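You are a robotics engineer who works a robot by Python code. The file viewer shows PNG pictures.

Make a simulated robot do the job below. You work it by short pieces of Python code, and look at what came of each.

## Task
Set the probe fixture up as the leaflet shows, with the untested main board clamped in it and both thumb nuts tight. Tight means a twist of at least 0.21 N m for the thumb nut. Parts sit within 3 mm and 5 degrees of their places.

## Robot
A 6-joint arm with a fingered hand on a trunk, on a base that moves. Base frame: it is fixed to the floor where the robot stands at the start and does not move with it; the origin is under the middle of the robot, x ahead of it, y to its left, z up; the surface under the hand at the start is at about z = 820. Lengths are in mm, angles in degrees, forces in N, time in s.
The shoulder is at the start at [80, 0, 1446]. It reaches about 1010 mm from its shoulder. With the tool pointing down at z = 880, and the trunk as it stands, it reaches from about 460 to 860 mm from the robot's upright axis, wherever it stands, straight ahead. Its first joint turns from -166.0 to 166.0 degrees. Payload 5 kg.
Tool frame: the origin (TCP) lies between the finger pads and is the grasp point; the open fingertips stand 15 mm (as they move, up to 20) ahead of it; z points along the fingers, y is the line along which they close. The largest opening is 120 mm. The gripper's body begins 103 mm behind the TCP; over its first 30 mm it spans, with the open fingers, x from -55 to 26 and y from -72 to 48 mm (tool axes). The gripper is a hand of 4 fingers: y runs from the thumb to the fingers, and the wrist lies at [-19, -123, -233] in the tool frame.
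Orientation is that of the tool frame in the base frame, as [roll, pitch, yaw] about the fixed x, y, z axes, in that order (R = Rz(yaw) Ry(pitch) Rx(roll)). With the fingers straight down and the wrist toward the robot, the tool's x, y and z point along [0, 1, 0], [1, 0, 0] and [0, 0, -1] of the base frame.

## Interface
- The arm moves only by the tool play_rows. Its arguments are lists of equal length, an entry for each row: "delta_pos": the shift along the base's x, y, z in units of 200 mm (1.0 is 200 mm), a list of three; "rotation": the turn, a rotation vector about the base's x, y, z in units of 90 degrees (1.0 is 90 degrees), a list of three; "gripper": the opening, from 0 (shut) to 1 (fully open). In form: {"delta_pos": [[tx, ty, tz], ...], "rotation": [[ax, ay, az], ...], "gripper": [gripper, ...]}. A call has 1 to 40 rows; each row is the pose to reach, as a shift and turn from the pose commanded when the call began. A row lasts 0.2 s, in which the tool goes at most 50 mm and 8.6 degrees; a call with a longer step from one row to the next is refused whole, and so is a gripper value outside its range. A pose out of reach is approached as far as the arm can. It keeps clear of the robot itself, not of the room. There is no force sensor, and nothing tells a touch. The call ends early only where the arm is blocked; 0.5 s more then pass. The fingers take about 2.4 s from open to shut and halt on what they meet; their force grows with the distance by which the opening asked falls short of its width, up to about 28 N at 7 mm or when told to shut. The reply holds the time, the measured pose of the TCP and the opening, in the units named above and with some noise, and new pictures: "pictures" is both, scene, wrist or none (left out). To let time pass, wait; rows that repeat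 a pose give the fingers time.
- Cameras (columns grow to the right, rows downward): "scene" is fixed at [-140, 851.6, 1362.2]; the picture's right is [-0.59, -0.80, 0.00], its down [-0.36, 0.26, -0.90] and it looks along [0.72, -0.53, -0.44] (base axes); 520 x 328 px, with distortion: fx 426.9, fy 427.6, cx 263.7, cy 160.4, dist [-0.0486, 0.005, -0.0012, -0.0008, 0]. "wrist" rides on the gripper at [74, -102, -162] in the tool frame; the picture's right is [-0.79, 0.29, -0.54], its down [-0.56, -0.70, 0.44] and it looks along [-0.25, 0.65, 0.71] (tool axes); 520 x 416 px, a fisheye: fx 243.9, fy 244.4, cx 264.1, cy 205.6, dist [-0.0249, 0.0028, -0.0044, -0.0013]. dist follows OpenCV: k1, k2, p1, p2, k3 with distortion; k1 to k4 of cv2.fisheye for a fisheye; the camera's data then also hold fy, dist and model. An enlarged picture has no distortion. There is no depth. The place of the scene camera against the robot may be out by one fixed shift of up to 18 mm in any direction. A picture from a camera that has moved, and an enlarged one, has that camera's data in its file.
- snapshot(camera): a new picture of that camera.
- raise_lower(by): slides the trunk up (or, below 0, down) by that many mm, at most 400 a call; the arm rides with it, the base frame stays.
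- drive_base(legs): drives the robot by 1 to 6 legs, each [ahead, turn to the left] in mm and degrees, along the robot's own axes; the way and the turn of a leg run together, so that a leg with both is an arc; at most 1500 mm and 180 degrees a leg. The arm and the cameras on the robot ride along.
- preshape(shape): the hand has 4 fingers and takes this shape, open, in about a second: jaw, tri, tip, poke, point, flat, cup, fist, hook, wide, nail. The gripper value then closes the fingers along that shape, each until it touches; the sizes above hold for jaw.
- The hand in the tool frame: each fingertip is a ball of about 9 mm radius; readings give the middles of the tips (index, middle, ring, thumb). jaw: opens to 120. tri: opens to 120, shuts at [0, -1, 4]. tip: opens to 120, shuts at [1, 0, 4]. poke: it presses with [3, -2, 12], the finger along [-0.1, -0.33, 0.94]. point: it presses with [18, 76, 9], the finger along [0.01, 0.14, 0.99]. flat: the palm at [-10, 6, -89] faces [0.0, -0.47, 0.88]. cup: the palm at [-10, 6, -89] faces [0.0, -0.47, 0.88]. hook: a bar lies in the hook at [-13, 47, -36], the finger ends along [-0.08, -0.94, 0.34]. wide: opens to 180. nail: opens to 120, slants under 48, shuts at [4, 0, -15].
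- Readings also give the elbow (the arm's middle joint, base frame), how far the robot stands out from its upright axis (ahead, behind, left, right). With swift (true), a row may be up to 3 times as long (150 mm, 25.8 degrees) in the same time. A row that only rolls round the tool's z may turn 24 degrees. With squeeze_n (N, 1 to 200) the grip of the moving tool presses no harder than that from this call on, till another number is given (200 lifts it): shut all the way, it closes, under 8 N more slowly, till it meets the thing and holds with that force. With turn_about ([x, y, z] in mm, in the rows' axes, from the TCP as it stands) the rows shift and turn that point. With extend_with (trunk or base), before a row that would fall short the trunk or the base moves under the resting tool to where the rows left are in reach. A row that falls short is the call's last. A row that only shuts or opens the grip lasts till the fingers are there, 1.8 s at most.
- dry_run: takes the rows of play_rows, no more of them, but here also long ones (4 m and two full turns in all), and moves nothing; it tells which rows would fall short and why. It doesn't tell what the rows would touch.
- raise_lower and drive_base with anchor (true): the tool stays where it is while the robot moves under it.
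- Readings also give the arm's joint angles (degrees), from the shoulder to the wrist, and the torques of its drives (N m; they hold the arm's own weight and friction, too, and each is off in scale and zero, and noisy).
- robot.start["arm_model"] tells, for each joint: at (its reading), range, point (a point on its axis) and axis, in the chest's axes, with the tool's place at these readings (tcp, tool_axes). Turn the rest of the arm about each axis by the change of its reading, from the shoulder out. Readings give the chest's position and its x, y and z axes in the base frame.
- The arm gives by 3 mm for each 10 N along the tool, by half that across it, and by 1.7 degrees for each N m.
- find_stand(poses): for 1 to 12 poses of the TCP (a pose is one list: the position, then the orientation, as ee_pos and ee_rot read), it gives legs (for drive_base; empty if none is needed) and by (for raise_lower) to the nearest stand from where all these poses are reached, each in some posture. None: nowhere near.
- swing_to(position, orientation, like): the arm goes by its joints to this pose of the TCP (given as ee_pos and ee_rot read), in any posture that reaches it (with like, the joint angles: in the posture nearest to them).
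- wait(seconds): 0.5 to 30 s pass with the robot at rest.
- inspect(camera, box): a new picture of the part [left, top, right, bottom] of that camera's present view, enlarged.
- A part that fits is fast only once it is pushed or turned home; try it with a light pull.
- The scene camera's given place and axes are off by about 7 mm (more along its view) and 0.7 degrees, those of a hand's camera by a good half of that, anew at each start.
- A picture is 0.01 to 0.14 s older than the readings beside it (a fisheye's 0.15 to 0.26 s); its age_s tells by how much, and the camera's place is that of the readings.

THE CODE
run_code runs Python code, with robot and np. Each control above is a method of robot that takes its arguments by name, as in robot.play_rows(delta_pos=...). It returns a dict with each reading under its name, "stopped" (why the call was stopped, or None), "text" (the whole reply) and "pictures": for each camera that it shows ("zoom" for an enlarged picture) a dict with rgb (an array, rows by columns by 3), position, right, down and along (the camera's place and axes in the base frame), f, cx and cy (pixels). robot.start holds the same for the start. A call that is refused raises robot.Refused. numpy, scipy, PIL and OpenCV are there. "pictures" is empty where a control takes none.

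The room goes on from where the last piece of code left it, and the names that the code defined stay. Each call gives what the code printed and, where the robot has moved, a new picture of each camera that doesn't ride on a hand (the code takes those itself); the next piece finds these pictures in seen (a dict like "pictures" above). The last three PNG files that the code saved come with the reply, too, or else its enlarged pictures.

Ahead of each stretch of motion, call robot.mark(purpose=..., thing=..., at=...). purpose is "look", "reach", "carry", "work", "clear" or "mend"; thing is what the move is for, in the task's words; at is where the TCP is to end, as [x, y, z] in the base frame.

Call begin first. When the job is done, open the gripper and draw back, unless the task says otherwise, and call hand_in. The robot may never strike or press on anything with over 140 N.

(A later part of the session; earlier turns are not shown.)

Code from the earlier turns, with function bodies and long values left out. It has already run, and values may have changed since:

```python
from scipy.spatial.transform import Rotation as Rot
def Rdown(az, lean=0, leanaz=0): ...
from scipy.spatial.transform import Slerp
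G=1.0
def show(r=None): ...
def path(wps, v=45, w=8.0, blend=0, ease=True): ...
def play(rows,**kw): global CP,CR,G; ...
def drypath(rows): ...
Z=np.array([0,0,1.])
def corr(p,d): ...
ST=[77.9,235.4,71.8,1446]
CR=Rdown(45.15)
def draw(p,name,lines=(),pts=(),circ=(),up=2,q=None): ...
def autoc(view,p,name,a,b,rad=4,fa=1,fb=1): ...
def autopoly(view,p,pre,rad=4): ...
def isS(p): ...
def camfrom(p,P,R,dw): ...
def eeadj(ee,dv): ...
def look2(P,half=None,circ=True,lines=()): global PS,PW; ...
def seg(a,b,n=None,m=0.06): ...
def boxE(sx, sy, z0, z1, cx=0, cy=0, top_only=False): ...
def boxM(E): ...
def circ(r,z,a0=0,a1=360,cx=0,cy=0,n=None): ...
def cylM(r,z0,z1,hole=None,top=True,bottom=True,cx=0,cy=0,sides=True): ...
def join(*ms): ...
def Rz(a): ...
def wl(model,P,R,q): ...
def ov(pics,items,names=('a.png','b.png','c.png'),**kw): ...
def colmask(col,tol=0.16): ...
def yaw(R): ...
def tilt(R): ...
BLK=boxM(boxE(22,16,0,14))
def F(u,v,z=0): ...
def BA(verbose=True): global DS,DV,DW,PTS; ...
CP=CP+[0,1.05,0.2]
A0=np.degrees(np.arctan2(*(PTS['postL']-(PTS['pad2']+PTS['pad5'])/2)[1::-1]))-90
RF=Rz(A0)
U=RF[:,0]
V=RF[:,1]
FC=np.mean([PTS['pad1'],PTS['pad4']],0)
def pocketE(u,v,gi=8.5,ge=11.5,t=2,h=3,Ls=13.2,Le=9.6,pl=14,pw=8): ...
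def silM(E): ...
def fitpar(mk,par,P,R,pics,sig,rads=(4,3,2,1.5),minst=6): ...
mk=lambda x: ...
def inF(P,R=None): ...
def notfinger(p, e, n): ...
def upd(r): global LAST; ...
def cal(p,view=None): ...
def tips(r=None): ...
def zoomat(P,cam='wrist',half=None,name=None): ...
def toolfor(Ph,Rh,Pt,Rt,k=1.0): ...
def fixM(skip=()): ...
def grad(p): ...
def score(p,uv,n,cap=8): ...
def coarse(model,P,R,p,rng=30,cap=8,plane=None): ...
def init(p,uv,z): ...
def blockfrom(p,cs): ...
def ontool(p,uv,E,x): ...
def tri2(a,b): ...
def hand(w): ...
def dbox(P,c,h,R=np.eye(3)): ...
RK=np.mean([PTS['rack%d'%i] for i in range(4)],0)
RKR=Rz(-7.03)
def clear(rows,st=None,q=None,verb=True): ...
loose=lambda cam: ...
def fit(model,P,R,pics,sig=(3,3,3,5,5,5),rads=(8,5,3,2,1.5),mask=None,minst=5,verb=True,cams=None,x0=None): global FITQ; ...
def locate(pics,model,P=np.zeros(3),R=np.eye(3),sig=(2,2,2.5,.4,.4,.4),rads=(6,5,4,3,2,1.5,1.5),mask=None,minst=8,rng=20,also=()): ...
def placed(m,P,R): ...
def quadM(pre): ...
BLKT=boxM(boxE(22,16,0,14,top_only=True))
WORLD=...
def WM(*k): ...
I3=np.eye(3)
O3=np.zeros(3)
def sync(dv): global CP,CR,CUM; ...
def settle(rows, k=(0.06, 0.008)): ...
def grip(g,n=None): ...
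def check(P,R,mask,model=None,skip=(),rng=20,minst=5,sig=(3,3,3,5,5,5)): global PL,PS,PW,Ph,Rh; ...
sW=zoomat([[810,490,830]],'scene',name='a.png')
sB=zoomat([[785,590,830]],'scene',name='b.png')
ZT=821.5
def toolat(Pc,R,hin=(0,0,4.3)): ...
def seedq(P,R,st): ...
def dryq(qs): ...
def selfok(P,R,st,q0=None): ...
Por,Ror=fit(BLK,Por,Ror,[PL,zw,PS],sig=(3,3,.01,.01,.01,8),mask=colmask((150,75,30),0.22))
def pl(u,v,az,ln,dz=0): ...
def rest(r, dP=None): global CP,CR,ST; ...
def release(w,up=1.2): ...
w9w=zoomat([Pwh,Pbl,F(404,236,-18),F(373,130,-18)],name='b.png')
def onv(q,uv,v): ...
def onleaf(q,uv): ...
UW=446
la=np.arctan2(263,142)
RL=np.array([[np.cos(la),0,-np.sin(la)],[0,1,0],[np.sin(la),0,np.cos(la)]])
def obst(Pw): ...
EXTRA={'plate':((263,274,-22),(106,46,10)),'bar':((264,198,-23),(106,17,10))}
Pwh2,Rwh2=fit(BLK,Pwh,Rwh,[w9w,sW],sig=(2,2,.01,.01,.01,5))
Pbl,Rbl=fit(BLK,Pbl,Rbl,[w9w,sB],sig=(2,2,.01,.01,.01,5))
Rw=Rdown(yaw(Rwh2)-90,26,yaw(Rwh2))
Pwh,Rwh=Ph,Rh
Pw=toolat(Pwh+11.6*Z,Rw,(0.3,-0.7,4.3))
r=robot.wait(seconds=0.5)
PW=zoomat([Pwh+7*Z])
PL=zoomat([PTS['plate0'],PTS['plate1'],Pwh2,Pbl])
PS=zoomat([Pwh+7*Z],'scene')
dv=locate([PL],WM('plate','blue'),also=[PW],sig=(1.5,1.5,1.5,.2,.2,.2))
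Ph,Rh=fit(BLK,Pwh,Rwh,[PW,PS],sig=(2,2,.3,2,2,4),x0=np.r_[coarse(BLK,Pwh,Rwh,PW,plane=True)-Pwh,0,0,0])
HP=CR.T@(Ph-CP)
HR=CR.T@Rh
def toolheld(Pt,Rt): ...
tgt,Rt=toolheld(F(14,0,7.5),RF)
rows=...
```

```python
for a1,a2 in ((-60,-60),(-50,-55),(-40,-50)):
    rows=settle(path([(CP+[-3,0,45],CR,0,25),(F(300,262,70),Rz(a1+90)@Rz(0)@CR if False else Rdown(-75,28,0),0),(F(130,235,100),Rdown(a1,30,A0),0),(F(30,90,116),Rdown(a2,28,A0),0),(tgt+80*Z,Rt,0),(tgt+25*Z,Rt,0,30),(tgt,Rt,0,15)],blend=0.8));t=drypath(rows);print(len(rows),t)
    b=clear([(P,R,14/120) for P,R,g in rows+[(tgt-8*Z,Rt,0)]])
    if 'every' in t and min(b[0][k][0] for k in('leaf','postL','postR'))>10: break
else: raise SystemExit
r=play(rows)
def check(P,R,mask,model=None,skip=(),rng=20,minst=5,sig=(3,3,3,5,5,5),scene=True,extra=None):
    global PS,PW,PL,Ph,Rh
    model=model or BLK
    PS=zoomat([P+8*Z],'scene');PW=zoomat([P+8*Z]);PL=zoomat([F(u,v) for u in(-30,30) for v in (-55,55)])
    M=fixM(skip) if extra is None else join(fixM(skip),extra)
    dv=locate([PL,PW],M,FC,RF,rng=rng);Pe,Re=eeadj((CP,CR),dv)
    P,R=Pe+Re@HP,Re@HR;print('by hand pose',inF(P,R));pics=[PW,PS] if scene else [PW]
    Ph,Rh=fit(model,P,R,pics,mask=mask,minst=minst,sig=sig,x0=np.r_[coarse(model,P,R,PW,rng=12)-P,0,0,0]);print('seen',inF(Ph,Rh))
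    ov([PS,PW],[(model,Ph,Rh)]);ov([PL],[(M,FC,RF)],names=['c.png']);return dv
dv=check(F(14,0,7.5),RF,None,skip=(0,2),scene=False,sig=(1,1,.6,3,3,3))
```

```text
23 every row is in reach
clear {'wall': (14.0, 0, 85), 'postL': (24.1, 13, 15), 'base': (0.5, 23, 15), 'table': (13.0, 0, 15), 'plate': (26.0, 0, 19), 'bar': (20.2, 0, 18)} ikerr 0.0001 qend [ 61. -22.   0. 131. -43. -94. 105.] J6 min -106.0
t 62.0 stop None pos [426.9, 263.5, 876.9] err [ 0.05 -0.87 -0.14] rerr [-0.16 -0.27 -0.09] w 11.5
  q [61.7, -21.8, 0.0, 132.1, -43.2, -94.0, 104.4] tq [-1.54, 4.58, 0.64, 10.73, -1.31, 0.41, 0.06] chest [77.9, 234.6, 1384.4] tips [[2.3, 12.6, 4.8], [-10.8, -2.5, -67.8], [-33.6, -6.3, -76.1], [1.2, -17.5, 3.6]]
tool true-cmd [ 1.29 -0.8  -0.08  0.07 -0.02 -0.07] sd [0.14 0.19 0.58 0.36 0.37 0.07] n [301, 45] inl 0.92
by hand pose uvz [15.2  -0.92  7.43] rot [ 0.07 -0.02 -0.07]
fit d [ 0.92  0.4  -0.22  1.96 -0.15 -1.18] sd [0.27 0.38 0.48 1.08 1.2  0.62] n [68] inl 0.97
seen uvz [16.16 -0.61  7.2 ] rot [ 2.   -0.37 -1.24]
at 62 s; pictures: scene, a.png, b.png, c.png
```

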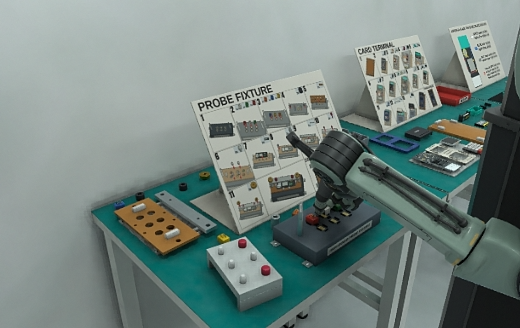

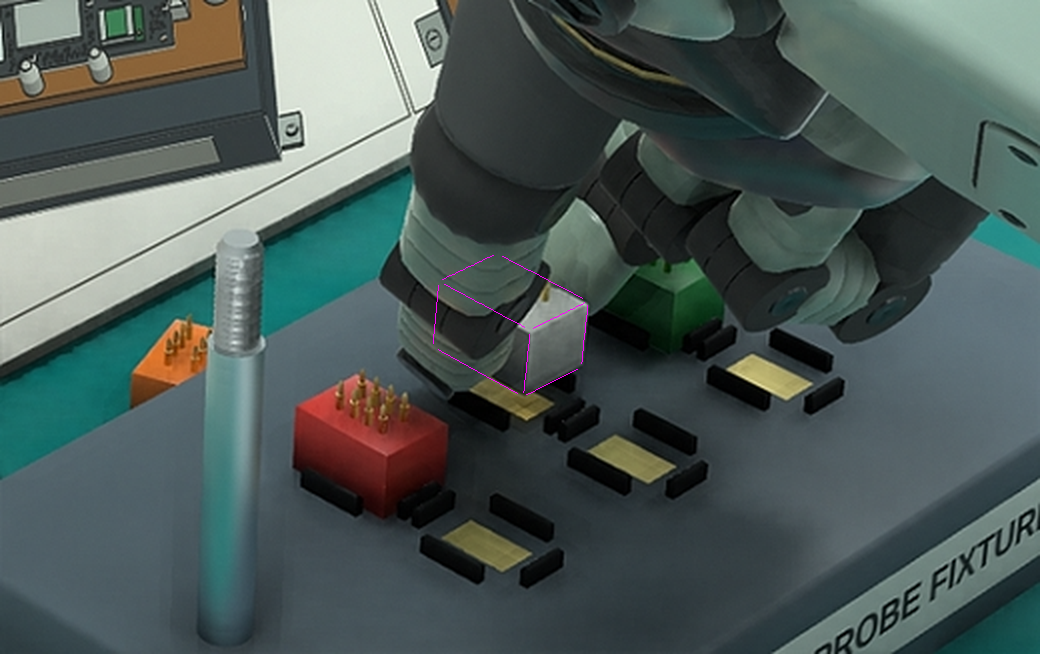

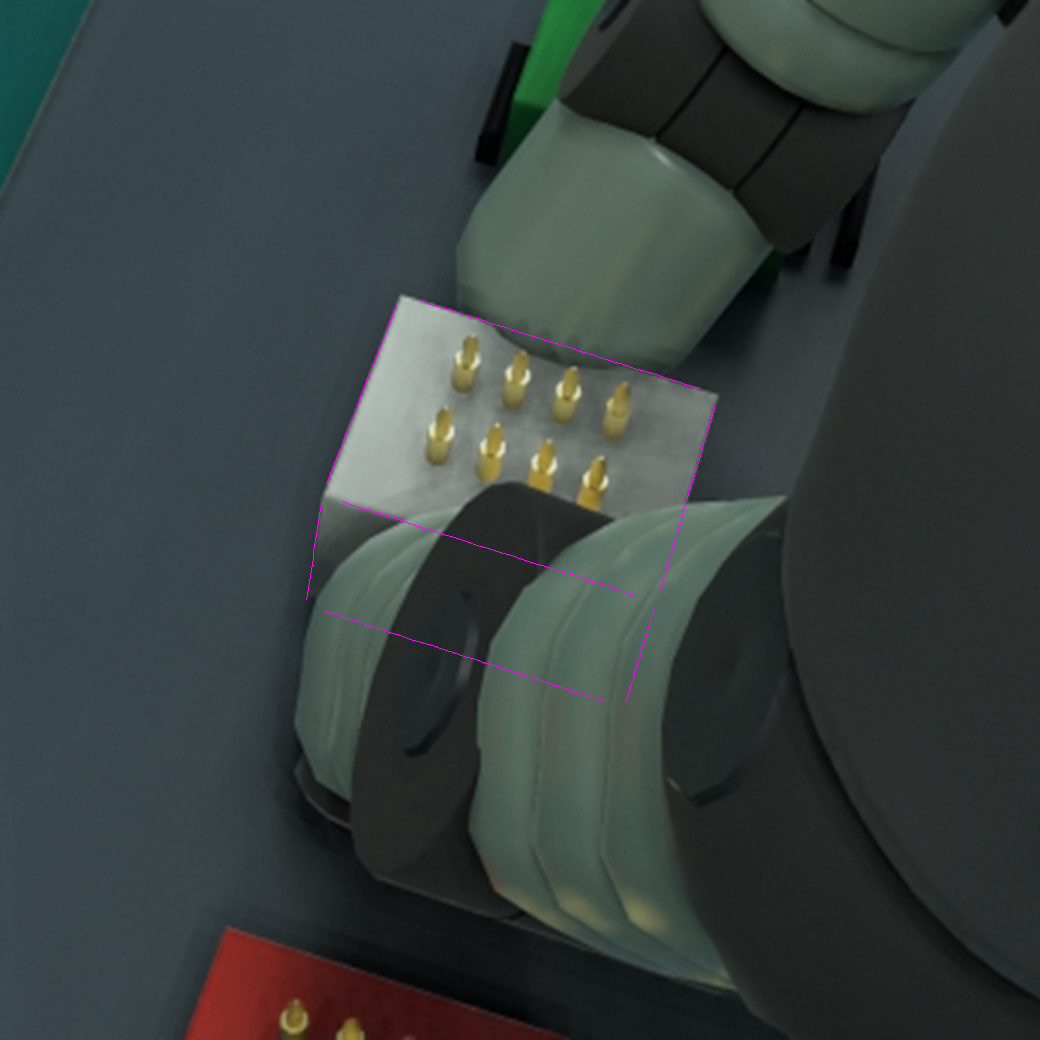

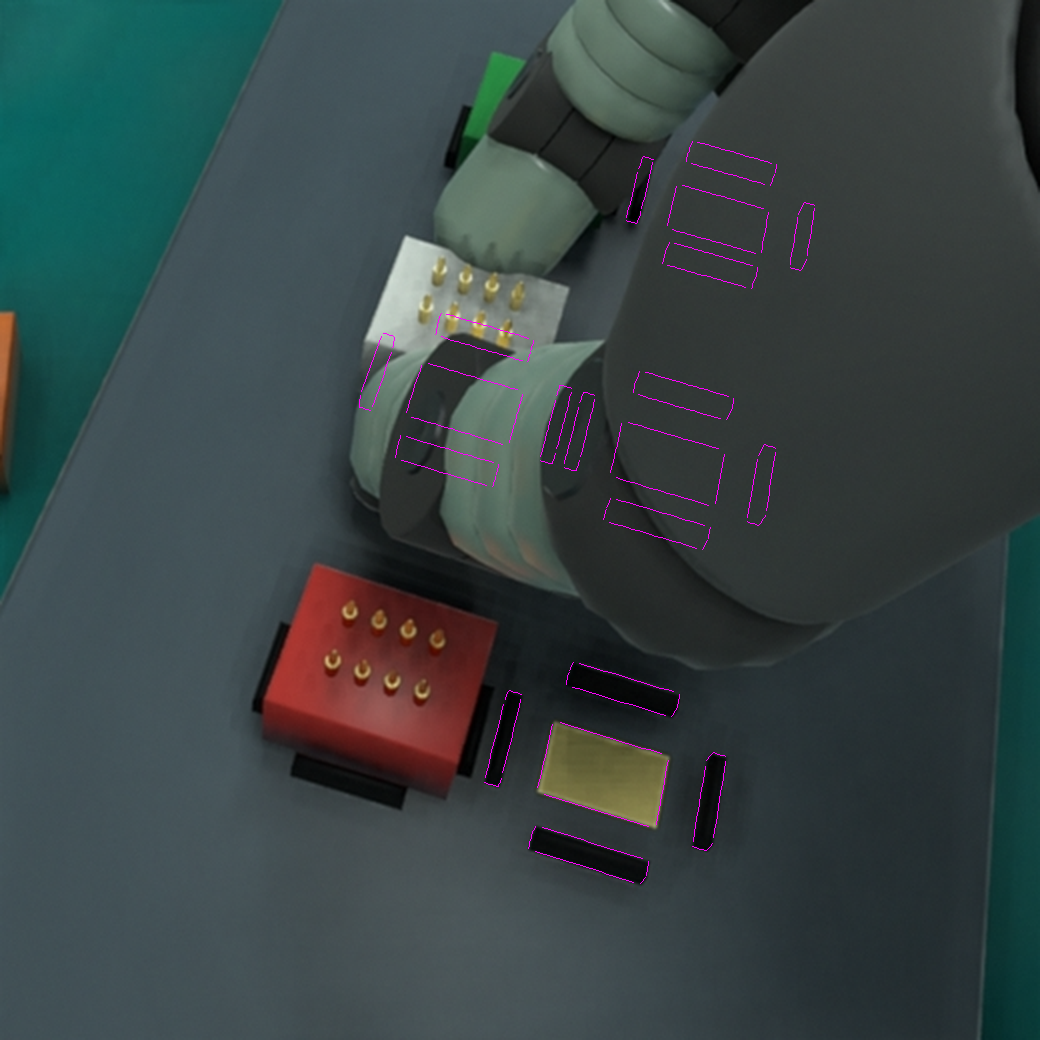

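```python
Ph,Rh=fit(BLK,Ph,Rh,[PW,PS],sig=(1,1,1,3,3,3),rads=(3,2,1.5));print(inF(Ph,Rh))
sync(dv);HP=CR.T@(Ph-CP);HR=CR.T@Rh
Pt,Rt=toolfor(Ph,Rh,F(14,0,4.7),RF,0.6)
r=play(settle([(Pt,Rt,0)]))
dv=check(F(14,0,4.7),RF,None,skip=(0,2),sig=(.7,.7,.5,2,2,2))
```

```text
fit d [ 0.2  -0.17 -0.42  0.3  -0.61  0.09] sd [0.19 0.23 0.24 0.85 0.87 0.5 ] n [67, 95] inl 0.82
uvz [16.34 -0.8   6.79] rot [ 2.24 -1.   -1.14]
t 62.8 stop None pos [424.6, 264.8, 875.0] err [-1.28  0.37  0.05] rerr [-0.22 -0.12 -0.13] w 11.4
  q [60.7, -22.0, 0.0, 131.7, -44.3, -94.0, 104.0] tq [-1.88, 4.01, 0.69, 10.71, -1.46, 0.4, 0.11] chest [77.9, 234.6, 1384.4] tips [[2.3, 12.6, 4.8], [-11.2, -3.3, -66.6], [-33.3, -6.1, -74.9], [1.2, -17.5, 3.6]]
tool true-cmd [ 0.7   0.35  0.22  0.03 -0.06 -0.04] sd [0.12 0.16 0.41 0.35 0.34 0.07] n [316, 69] inl 0.85
by hand pose uvz [14.75  0.28  4.93] rot [ 0.92 -0.45 -0.04]
fit d [-0.06 -0.07  0.04 -0.08 -0.02  0.17] sd [0.15 0.21 0.21 0.78 0.69 0.47] n [74, 105] inl 0.83
seen uvz [14.68  0.22  4.96] rot [ 0.85 -0.47  0.12]
at 63 s; pictures: scene, a.png, b.png, c.png
```

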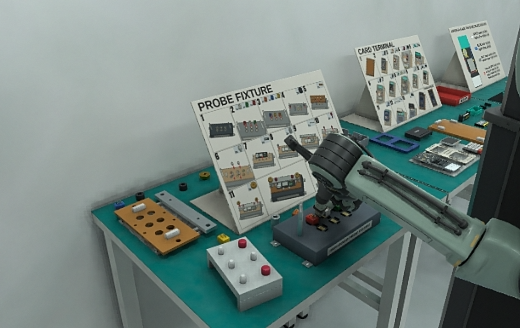

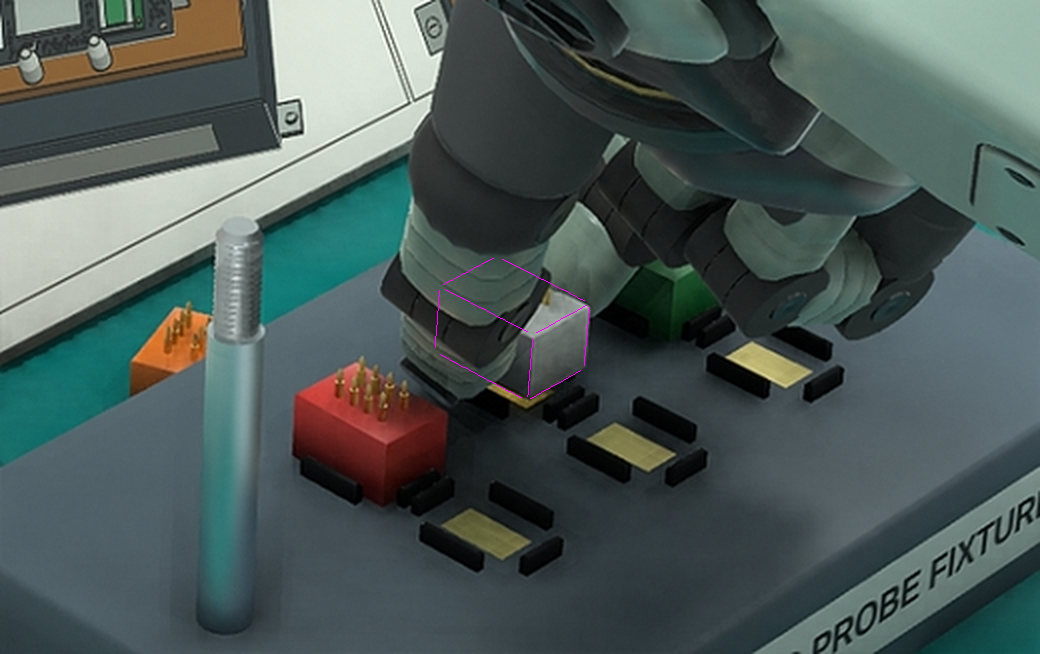

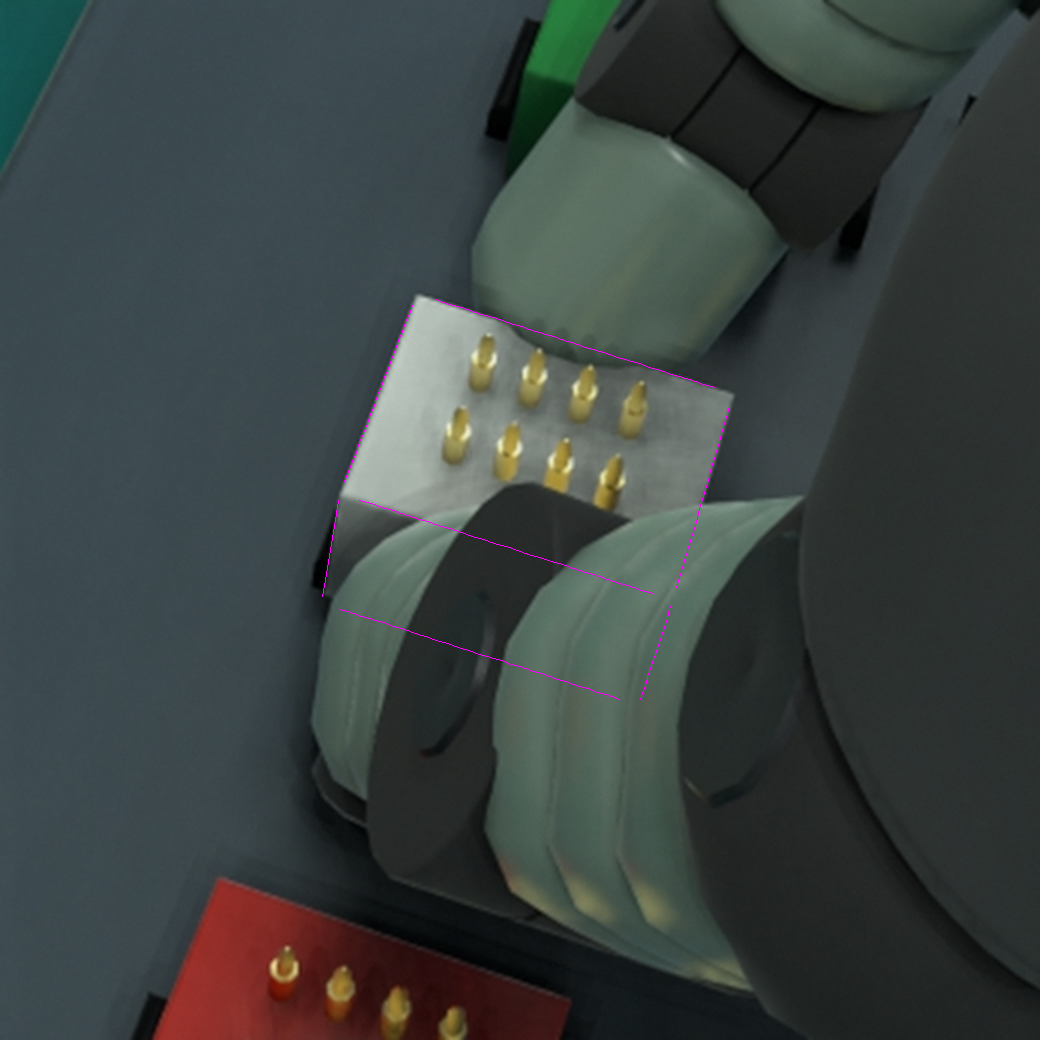

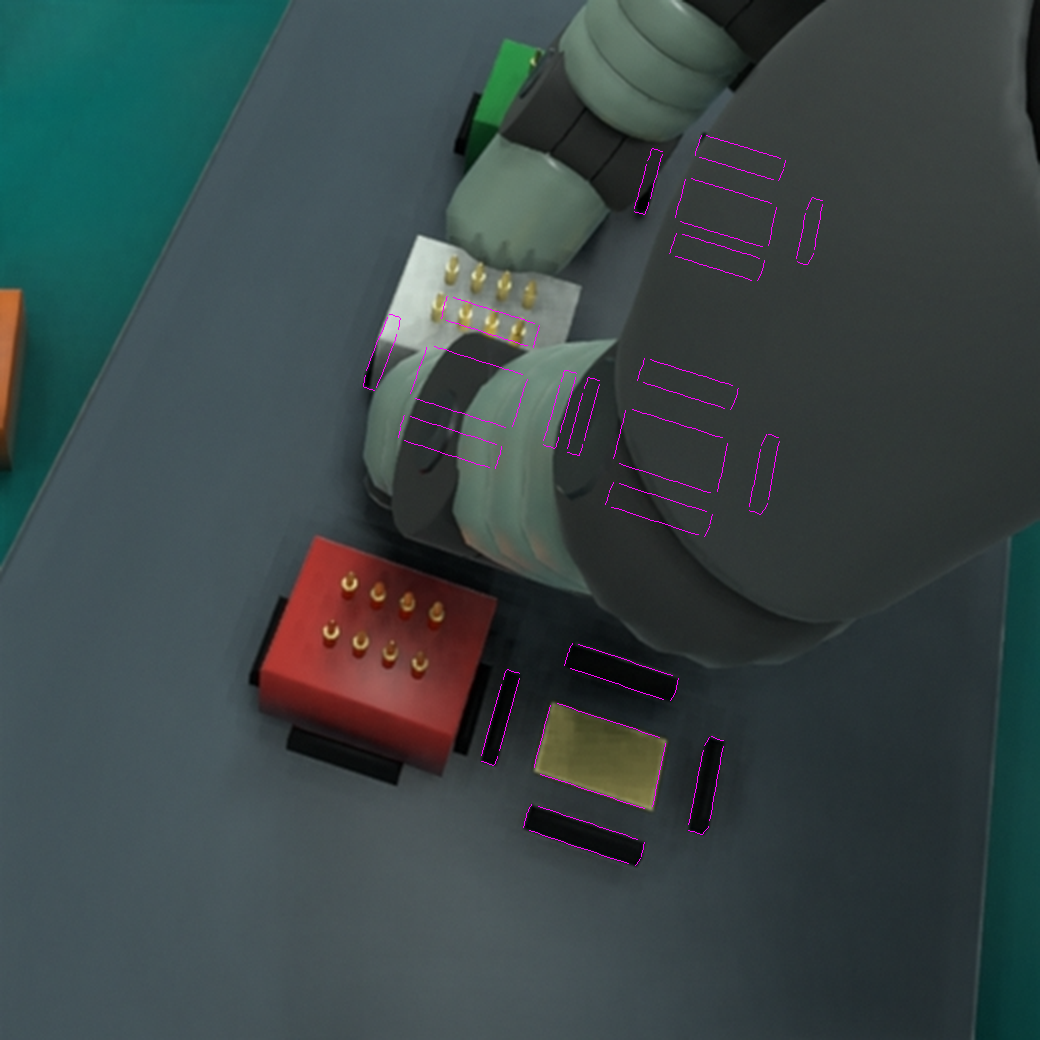

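```python
def seat(u,v,extra=1.3):
    global HP,HR
    HP=CR.T@(Ph-CP);HR=CR.T@Rh
    d=F(u,v,0)-Ph;h=-d[2];d[2]=0;P1=CP+d;D=h+extra
    return play([(P1-min(0.8,h*0.15)*Z,CR,0),(P1-D*0.5*Z,CR,0),(P1-D*0.85*Z,CR,0),(P1-D*0.98*Z,CR,0),(P1-D*Z,CR,0)])
sync(dv);r=seat(14,0)
dv=check(F(14,0,0),RF,None,skip=(0,2),sig=(1,1,1.5,2,2,2))
```

```text
t 64.2 stop None pos [423.3, 265.2, 869.0] err [-2.63  0.71  0.09] rerr [ 0.04 -0.24  0.05] w 12.4
  q [60.8, -22.4, 0.0, 131.1, -44.0, -93.2, 104.7] tq [-1.47, 2.14, 0.78, 8.6, -0.96, -0.09, -0.06] chest [77.5, 234.7, 1384.4] tips [[2.1, 11.1, 4.8], [-11.1, -2.8, -68.9], [-32.9, -5.0, -76.9], [2.0, -17.3, 3.0]]
tool true-cmd [-0.56  0.18  1.45  0.13  0.06 -0.09] sd [0.07 0.12 0.3  0.3  0.29 0.08] n [304, 59] inl 0.88
by hand pose uvz [13.45  0.27  0.15] rot [ 0.98 -0.42  0.04]
fit d [ 0.26  0.25  0.27  0.98 -0.2  -1.07] sd [0.15 0.23 0.25 0.78 0.74 0.49] n [71, 85] inl 0.92
seen uvz [13.73  0.49  0.42] rot [ 1.94 -0.73 -1.04]
at 64 s; pictures: scene, a.png, b.png, c.png
```

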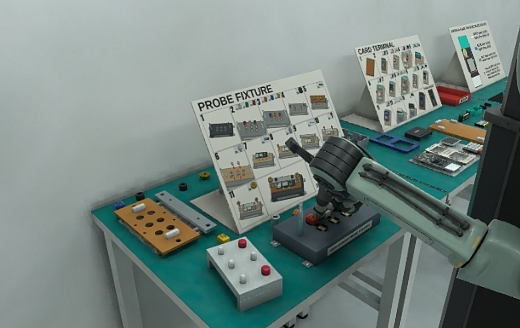

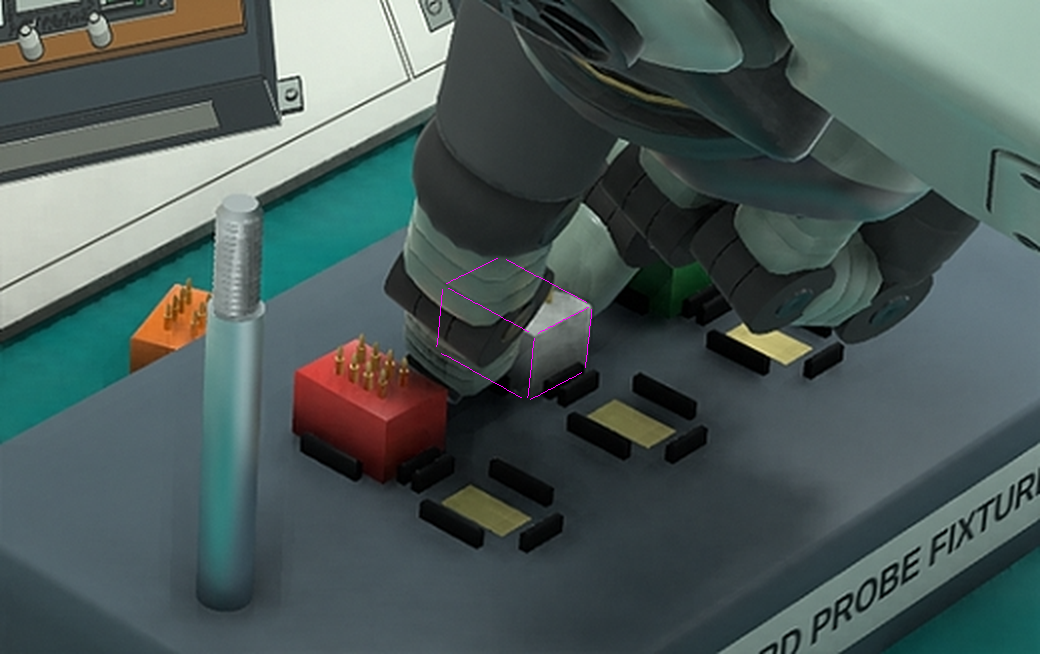

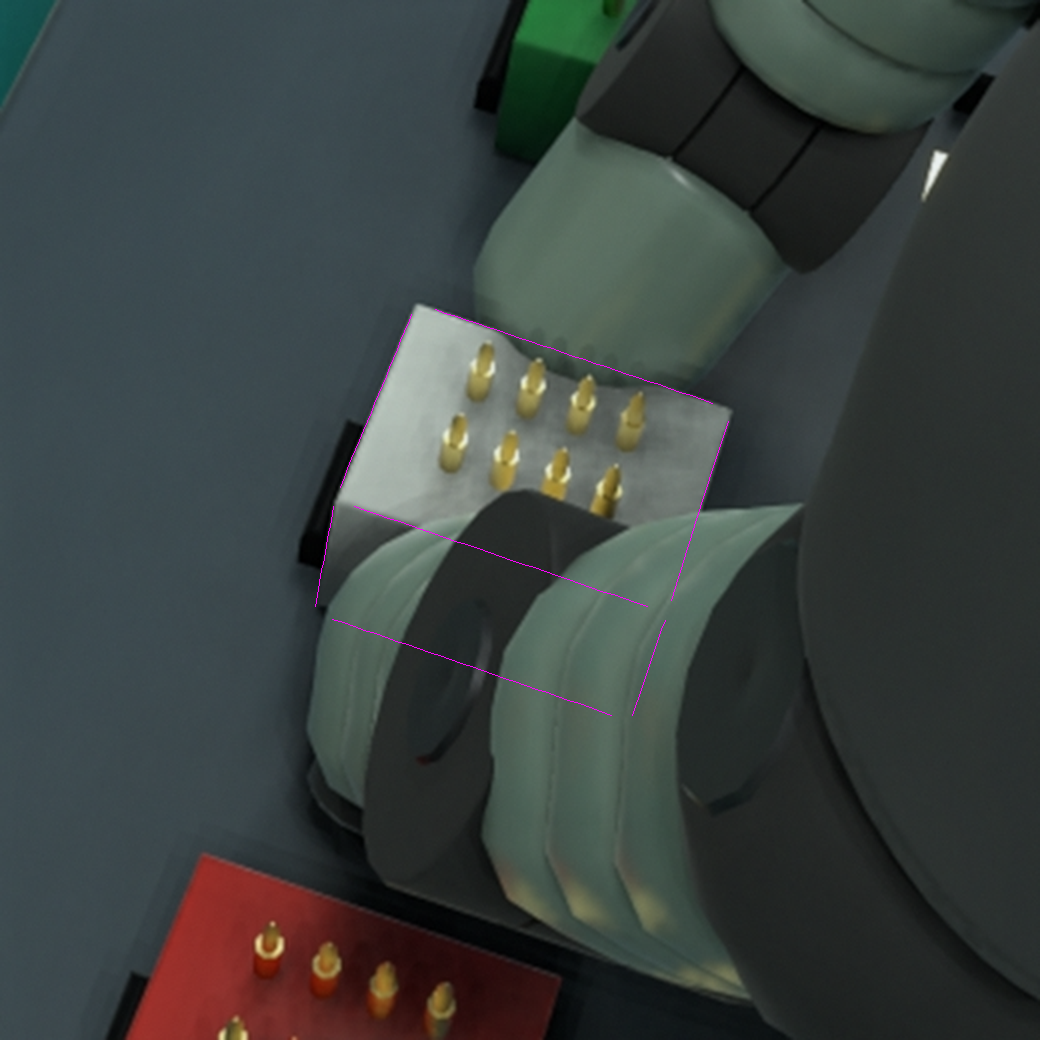

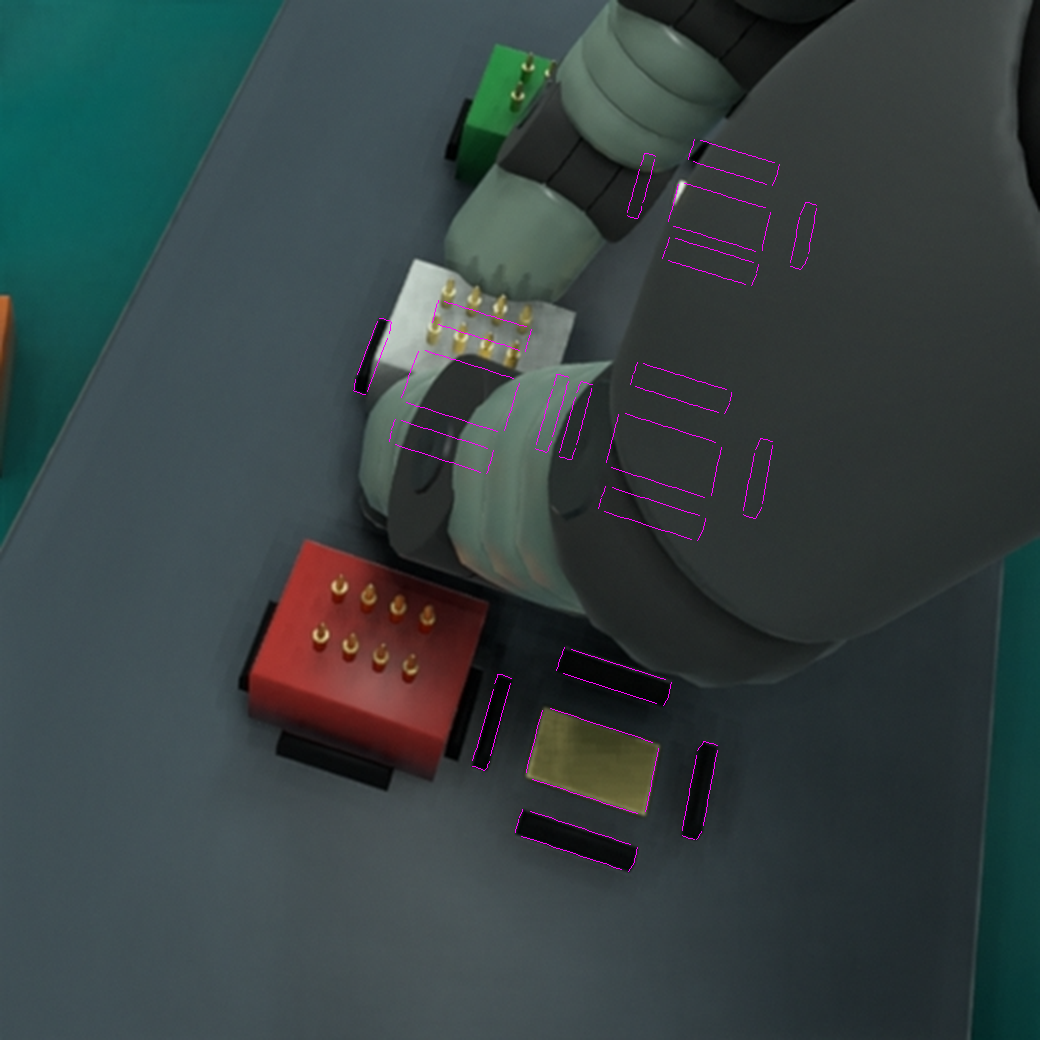

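```python
def letgo(w,shift=np.zeros(3),n=3):
    P=CP+shift;r=play([(P,CR,w/120)]*1+[(P+0.1*Z*k,CR,w/120) for k in range(1,n+1)])
    return r
EXTRA['blocks']=((14,0,9),(11,48,10))
robot.mark(purpose='clear',thing='white probe block',at=list(CP+35*Z))
r=letgo(22,1.2*Z+1.0*V)
Ro=Rdown(yaw(Ror),0,0);Po=toolat(Por+11.5*Z,Ro,(0.3,-0.7,4.3))
rows=settle(path([(CP+14*Z,CR,22/120,10),(CP+34*Z,CR,24/120,20),(Po+70*Z-12*U,Ro,30/120),(Po+22*Z,Ro,30/120,25)],blend=0.6));print(len(rows),drypath(rows));b=clear(rows+[(Po,Ro,30/120)])
```

```text
t 65.5 stop None pos [421.2, 265.0, 870.1] err [-4.63 -0.49 -0.31] rerr [-0.15 -0.05 -0.14] w 22.0
  q [60.4, -22.4, 0.0, 131.2, -44.3, -93.6, 104.8] tq [-1.77, 3.63, 0.84, 10.56, -0.91, 0.55, 0.01] chest [77.7, 234.3, 1384.4] tips [[2.3, 16.7, 5.2], [-11.1, -2.8, -68.9], [-32.9, -5.0, -76.9], [2.1, -22.9, 2.4]]
12 every row is in reach
clear {'leaf': (20.1, 12, 1), 'postL': (25.9, 0, 24), 'base': (-0.1, 12, 19), 'table': (1.8, 12, 15), 'blocks': (-13.0, 0, 15)} ikerr 0.0 qend [  68.   -3.    0.  116.  -36. -100.   65.] J6 min -109.0
at 66 s; pictures: scene
```

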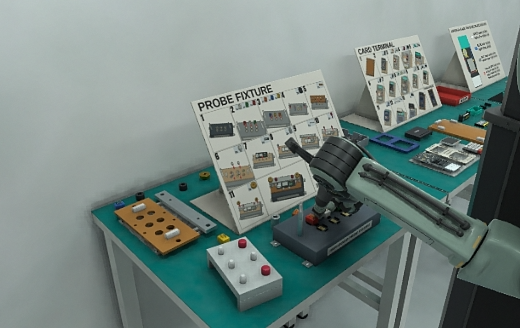

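```python
PL=zoomat([F(u,v) for u in(-30,30) for v in (-55,55)]);dv=locate([PL],fixM((0,1,2)),FC,RF);sync(dv)
Ro=Rdown(yaw(Ror)-6,0,0);Po=toolat(Por+11.6*Z+0.8*U,Ro,(0.3,-0.7,4.3))
robot.mark(purpose='reach',thing='orange probe block',at=list(Po))
rows=settle(path([(CP+14*Z,CR,22/120,10),(CP+34*Z,CR,24/120,20),(Po+70*Z-12*U,Ro,30/120),(Po+22*Z,Ro,30/120,25)],blend=0.6));print(len(rows),drypath(rows));b=clear(rows[2:]+[(Po,Ro,30/120)])
r=play(rows)
PW=zoomat([Por+7*Z]);PS=zoomat([F(14,0,8)],'scene');PL=zoomat([Por,F(60,110),F(0,92,78),F(122,100,-33)])
print(inF(*fit(BLK,F(14,0,0),RF,[PS],sig=(.5,.5,2,2,2,2))))
ORG=colmask((150,75,30),0.25)
Ph,Rh=fit(BLK,Por,Ror,[PW],sig=(3,3,.01,.01,.01,3),mask=ORG,x0=np.r_[coarse(BLK,Por,Ror,PW,plane=True)-Por,0,0,0]);ov([PS,PW,PL],[(BLK,Ph,Rh)])
```

```text
tool true-cmd [-1.61 -0.5  -0.02  0.15  0.04 -0.14] sd [0.11 0.2  0.58 0.3  0.37 0.09] n [259] inl 0.98
12 every row is in reach
clear {'leaf': (21.8, 10, 1), 'base': (4.0, 10, 19), 'table': (1.9, 10, 15), 'blocks': (11.4, 0, 15)} ikerr 0.0001 qend [  67.   -2.    0.  114.  -38. -104.   71.] J6 min -112.0
t 68.0 stop None pos [498.6, 281.0, 858.3] err [-0.71 -0.99 -1.1 ] rerr [-0.03 -0.22  0.01] w 30.7
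  q [67.5, -1.0, 0.0, 116.9, -38.4, -106.1, 68.3] tq [-2.19, 12.69, 0.87, 10.35, -1.11, 0.51, 0.19] chest [77.7, 234.5, 1384.4] tips [[0.7, 24.0, 5.4], [-11.7, -3.7, -56.0], [-33.3, -7.7, -65.6], [-1.1, -24.7, 3.1]]
fit d [ 0.01  0.05 -0.57  0.4   0.33 -0.08] sd [0.36 0.38 0.35 0.79 0.69 1.03] n [131] inl 1.00
uvz [14.01  0.05 -0.57] rot [ 0.44  0.29 -0.08]
fit d [-0.21  0.19 -0.    0.   -0.    0.5 ] sd [0.07 0.08 0.01 0.01 0.01 0.61] n [69] inl 1.00
at 68 s; pictures: scene, a.png, b.png, c.png
```

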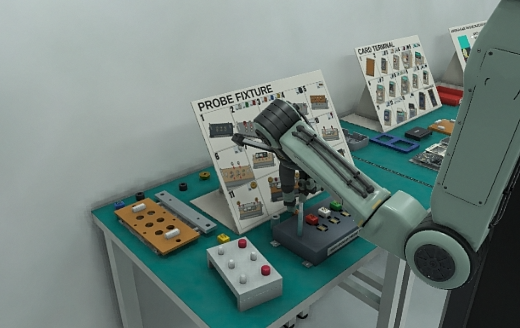

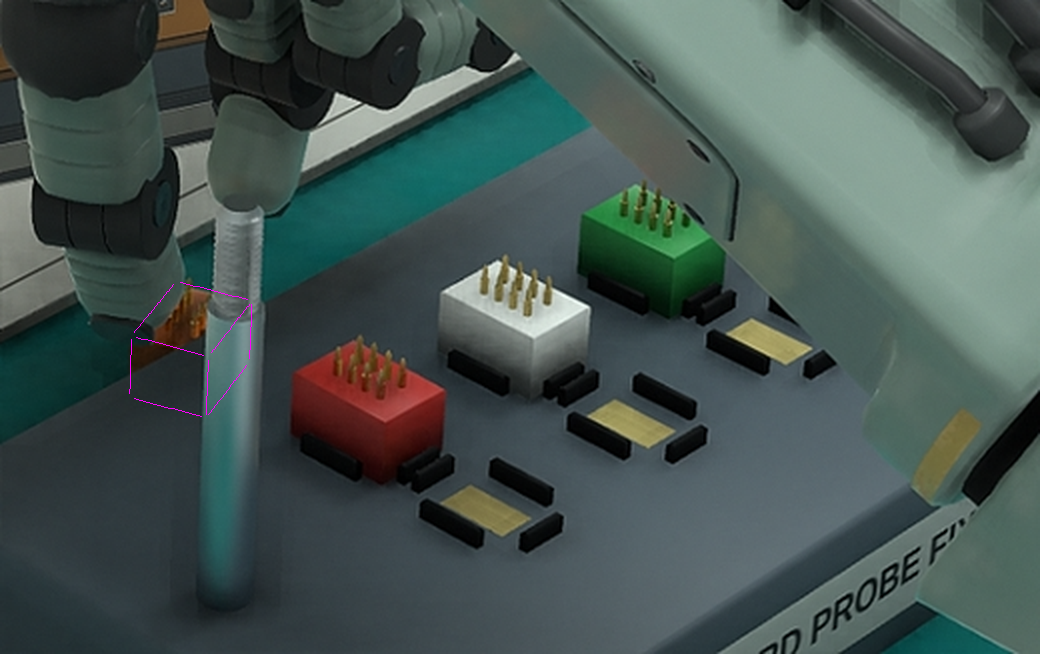

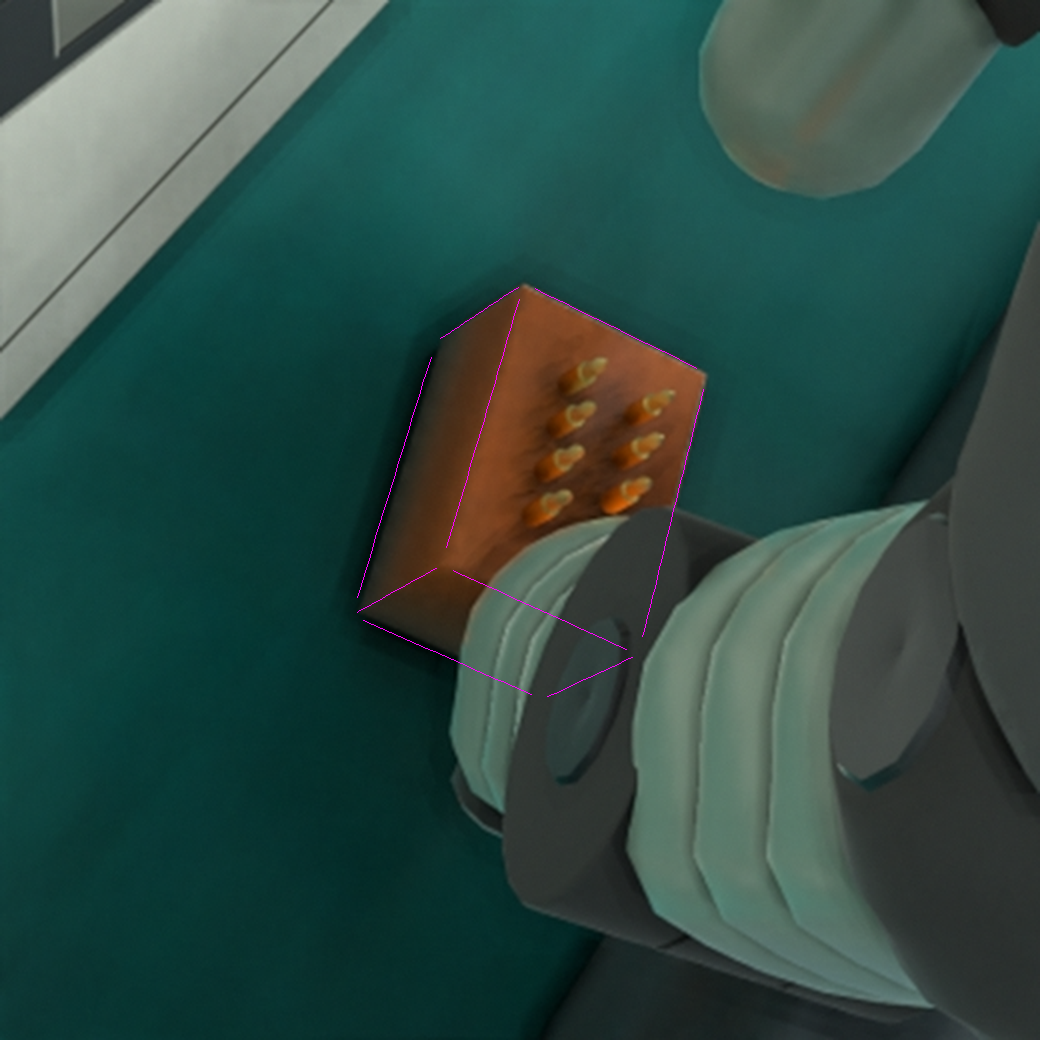

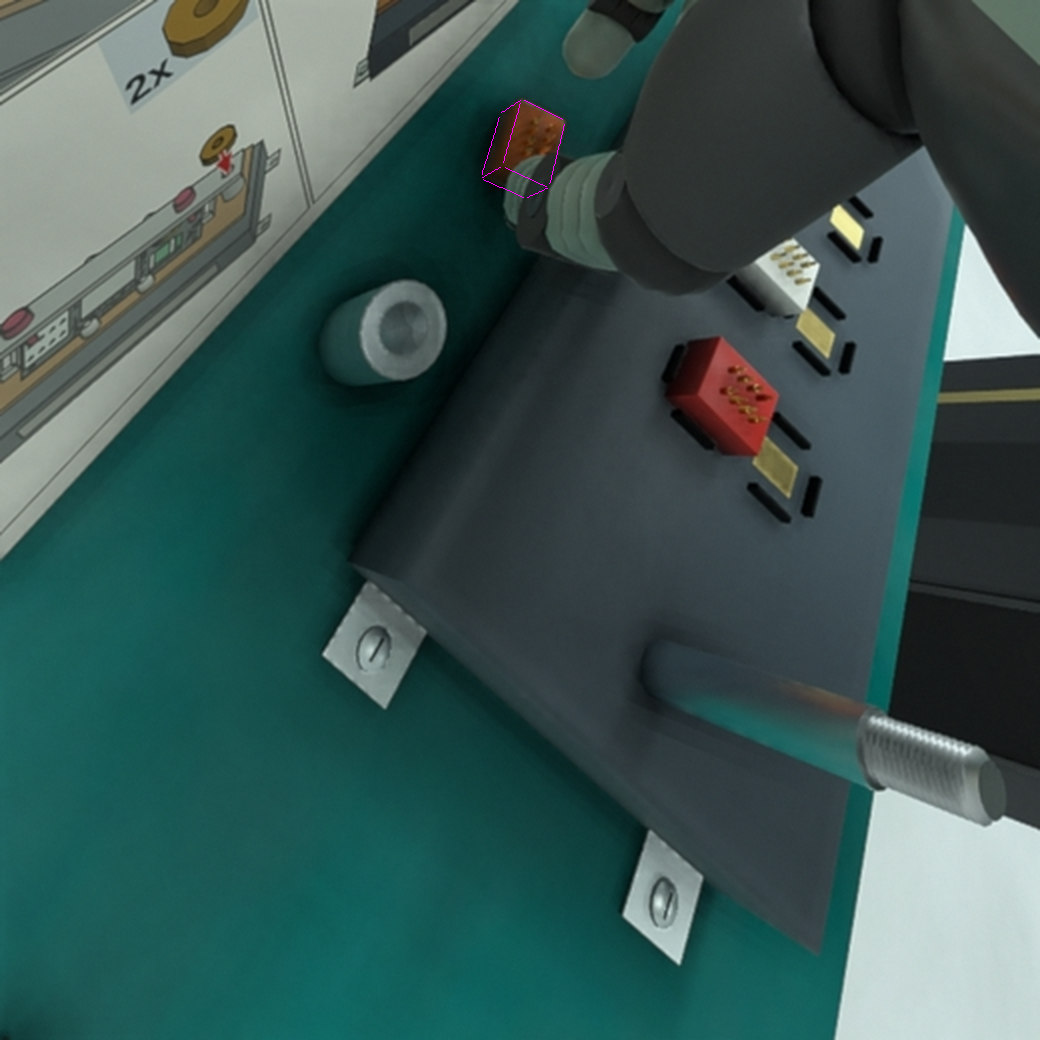

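```python
wO=PL;Por,Ror=Ph,Rh
def descend(Pg,R=None,g=None):
    R=CR if R is None else R;g=G if g is None else g;d=CP-Pg;sl=Slerp([0,1],Rot.from_matrix([CR,R]))
    return play([(Pg+np.r_[d[:2]*k**2,d[2]*k],sl(min(1,1.6*(1-k))).as_matrix(),g) for k in (0.6,0.25,0.05,0)])
Po=toolat(Por+11.8*Z+0.5*U,Ro,(0.3,-0.7,4.3))
r=descend(Po);r=grip(0,10)
PW=zoomat([Por+7*Z]);Ph,Rh=fit(BLK,Por,Rz(-3)@Ror,[PW],sig=(3,3,.3,1,1,5),mask=ORG,x0=np.r_[coarse(BLK,Por,Ror,PW,plane=True)-Por,0,0,0]);ov([PW],[(BLK,Ph,Rh)]);HP=CR.T@(Ph-CP);HR=CR.T@Rh;print(HP,yaw(Rh))
tgt,Rt=toolheld(F(-44,-12,0),RF)
rows=settle(path([(CP+45*Z,CR,0,20),(F(60,0,52),Rz(15)@CR,0),(tgt+38*Z+5*U,Rt,0),(tgt+4*Z,Rt,0,18)],blend=0.7));print(len(rows),drypath(rows));b=clear([(P,R,20/120) for P,R,g in rows[1:]+[(tgt,Rt,0)]])
R3,P3=pl(-44,-12,-90,18)[::-1];print(selfok(P3,R3,ST),selfok(tgt,Rt,ST))
```

```text
t 69.1 stop None pos [497.6, 281.2, 837.6] err [-1.2  -0.95  0.  ] rerr [-0.03 -0.22  0.01] w 30.7
  q [67.4, -2.0, 0.0, 114.4, -37.8, -103.3, 70.7] tq [-1.57, 12.01, 0.7, 9.99, -1.09, 0.45, 0.14] chest [77.8, 234.6, 1384.4] tips [[0.7, 24.0, 5.4], [-11.7, -3.7, -56.0], [-33.3, -7.7, -65.6], [-1.1, -24.7, 3.1]]
t 70.2 stop None pos [497.7, 281.2, 837.7] err [-1.1  -0.95  0.1 ] rerr [-0.03 -0.22  0.01] w 20.7
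  q [67.4, -2.0, 0.0, 114.4, -37.8, -103.3, 70.7] tq [-1.7, 12.06, 0.79, 9.82, -1.15, 0.4, 0.13] chest [77.9, 234.5, 1384.4] tips [[1.0, 18.0, 5.2], [-10.8, -3.7, -57.8], [-32.1, -8.2, -68.0], [0.3, -18.3, 2.7]]
fit d [ 0.8  -1.24  0.01 -0.   -0.1   4.11] sd [0.18 0.32 0.3  0.88 0.79 0.46] n [46] inl 0.98
[ 0.15  0.62 16.09] -62.501886886208275
16 every row is in reach
clear {'postR': (24.0, 11, 49), 'base': (2.6, 15, 0), 'blocks': (9.3, 15, 4)} ikerr 0.0001 qend [107. -27.   0. 141.  15. -80. -24.] J6 min -109.0
ok [ 65. -27.   0. 137. -40. -97.  95.] ok [107. -27.   0. 141.  15. -80. -24.]
at 70 s; pictures: scene, a.png
```

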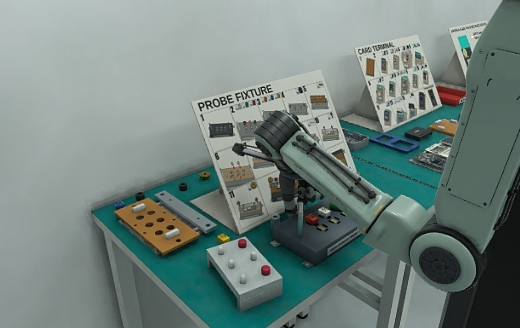

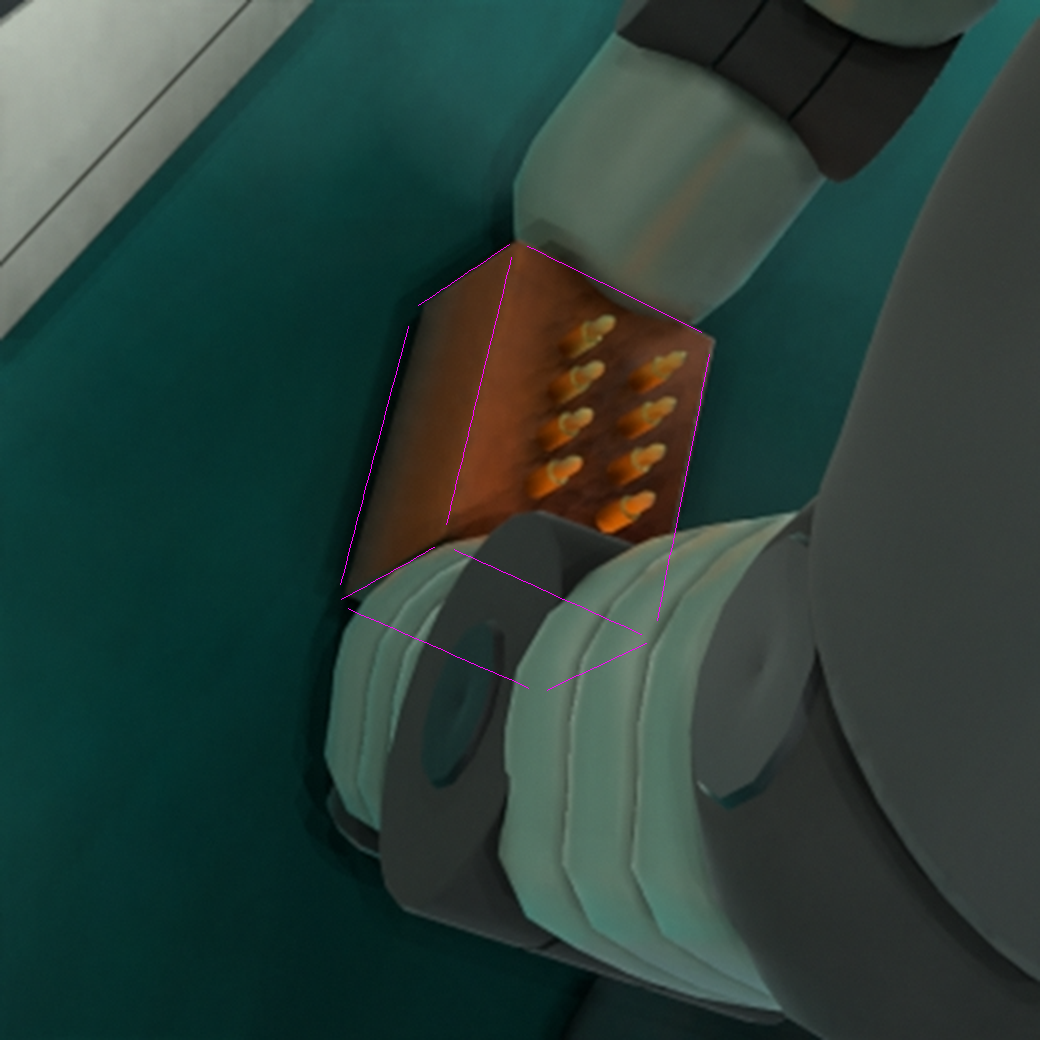

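```python
tgt,Rt=toolheld(F(-44,-20,0),RF)
robot.mark(purpose='carry',thing='orange probe block',at=list(tgt))
rows=settle(path([(CP+45*Z,CR,0,20),(F(60,0,52),Rz(15)@CR,0),(tgt+38*Z+5*U,Rt,0),(tgt+5*Z,Rt,0,18)],blend=0.7));print(len(rows),drypath(rows));b=clear([(P,R,20/120) for P,R,g in rows[1:]+[(tgt,Rt,0)]])
r=play(rows)
dv=check(F(-44,-20,5),RF,ORG,skip=(0,1,2),sig=(1,1,1,3,3,3))
```

```text
16 every row is in reach
clear {'postR': (16.1, 11, 49), 'base': (2.6, 15, 0), 'blocks': (9.3, 15, 4)} ikerr 0.0001 qend [109. -26.   0. 140.  16. -80. -25.] J6 min -109.0
t 73.6 stop None pos [372.0, 240.5, 874.3] err [-1.08  0.42 -1.58] rerr [0.1  0.06 0.26] w 18.4
  q [109.9, -26.1, 0.0, 140.6, 17.0, -81.4, -26.0] tq [-2.2, 3.21, 0.8, 11.3, 0.63, 1.08, 0.2] chest [77.6, 234.7, 1384.4] tips [[2.4, 17.2, 4.6], [-10.2, -3.0, -69.3], [-33.2, -6.3, -77.4], [0.3, -18.3, 2.7]]
tool true-cmd [-0.68  0.35 -1.01  0.2   0.03  0.35] sd [0.13 0.08 0.22 0.15 0.25 0.1 ] n [574, 252] inl 0.95
by hand pose uvz [-44.64 -19.53   3.99] rot [0.2  0.01 0.35]
fit d [ 0.44 -0.18  0.29 -0.85  0.98 -2.02] sd [0.41 0.3  0.26 0.99 1.28 0.46] n [52, 91] inl 0.86
seen uvz [-44.22 -19.76   4.28] rot [-0.55  1.07 -1.68]
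at 74 s; pictures: scene, a.png, b.png, c.png
```

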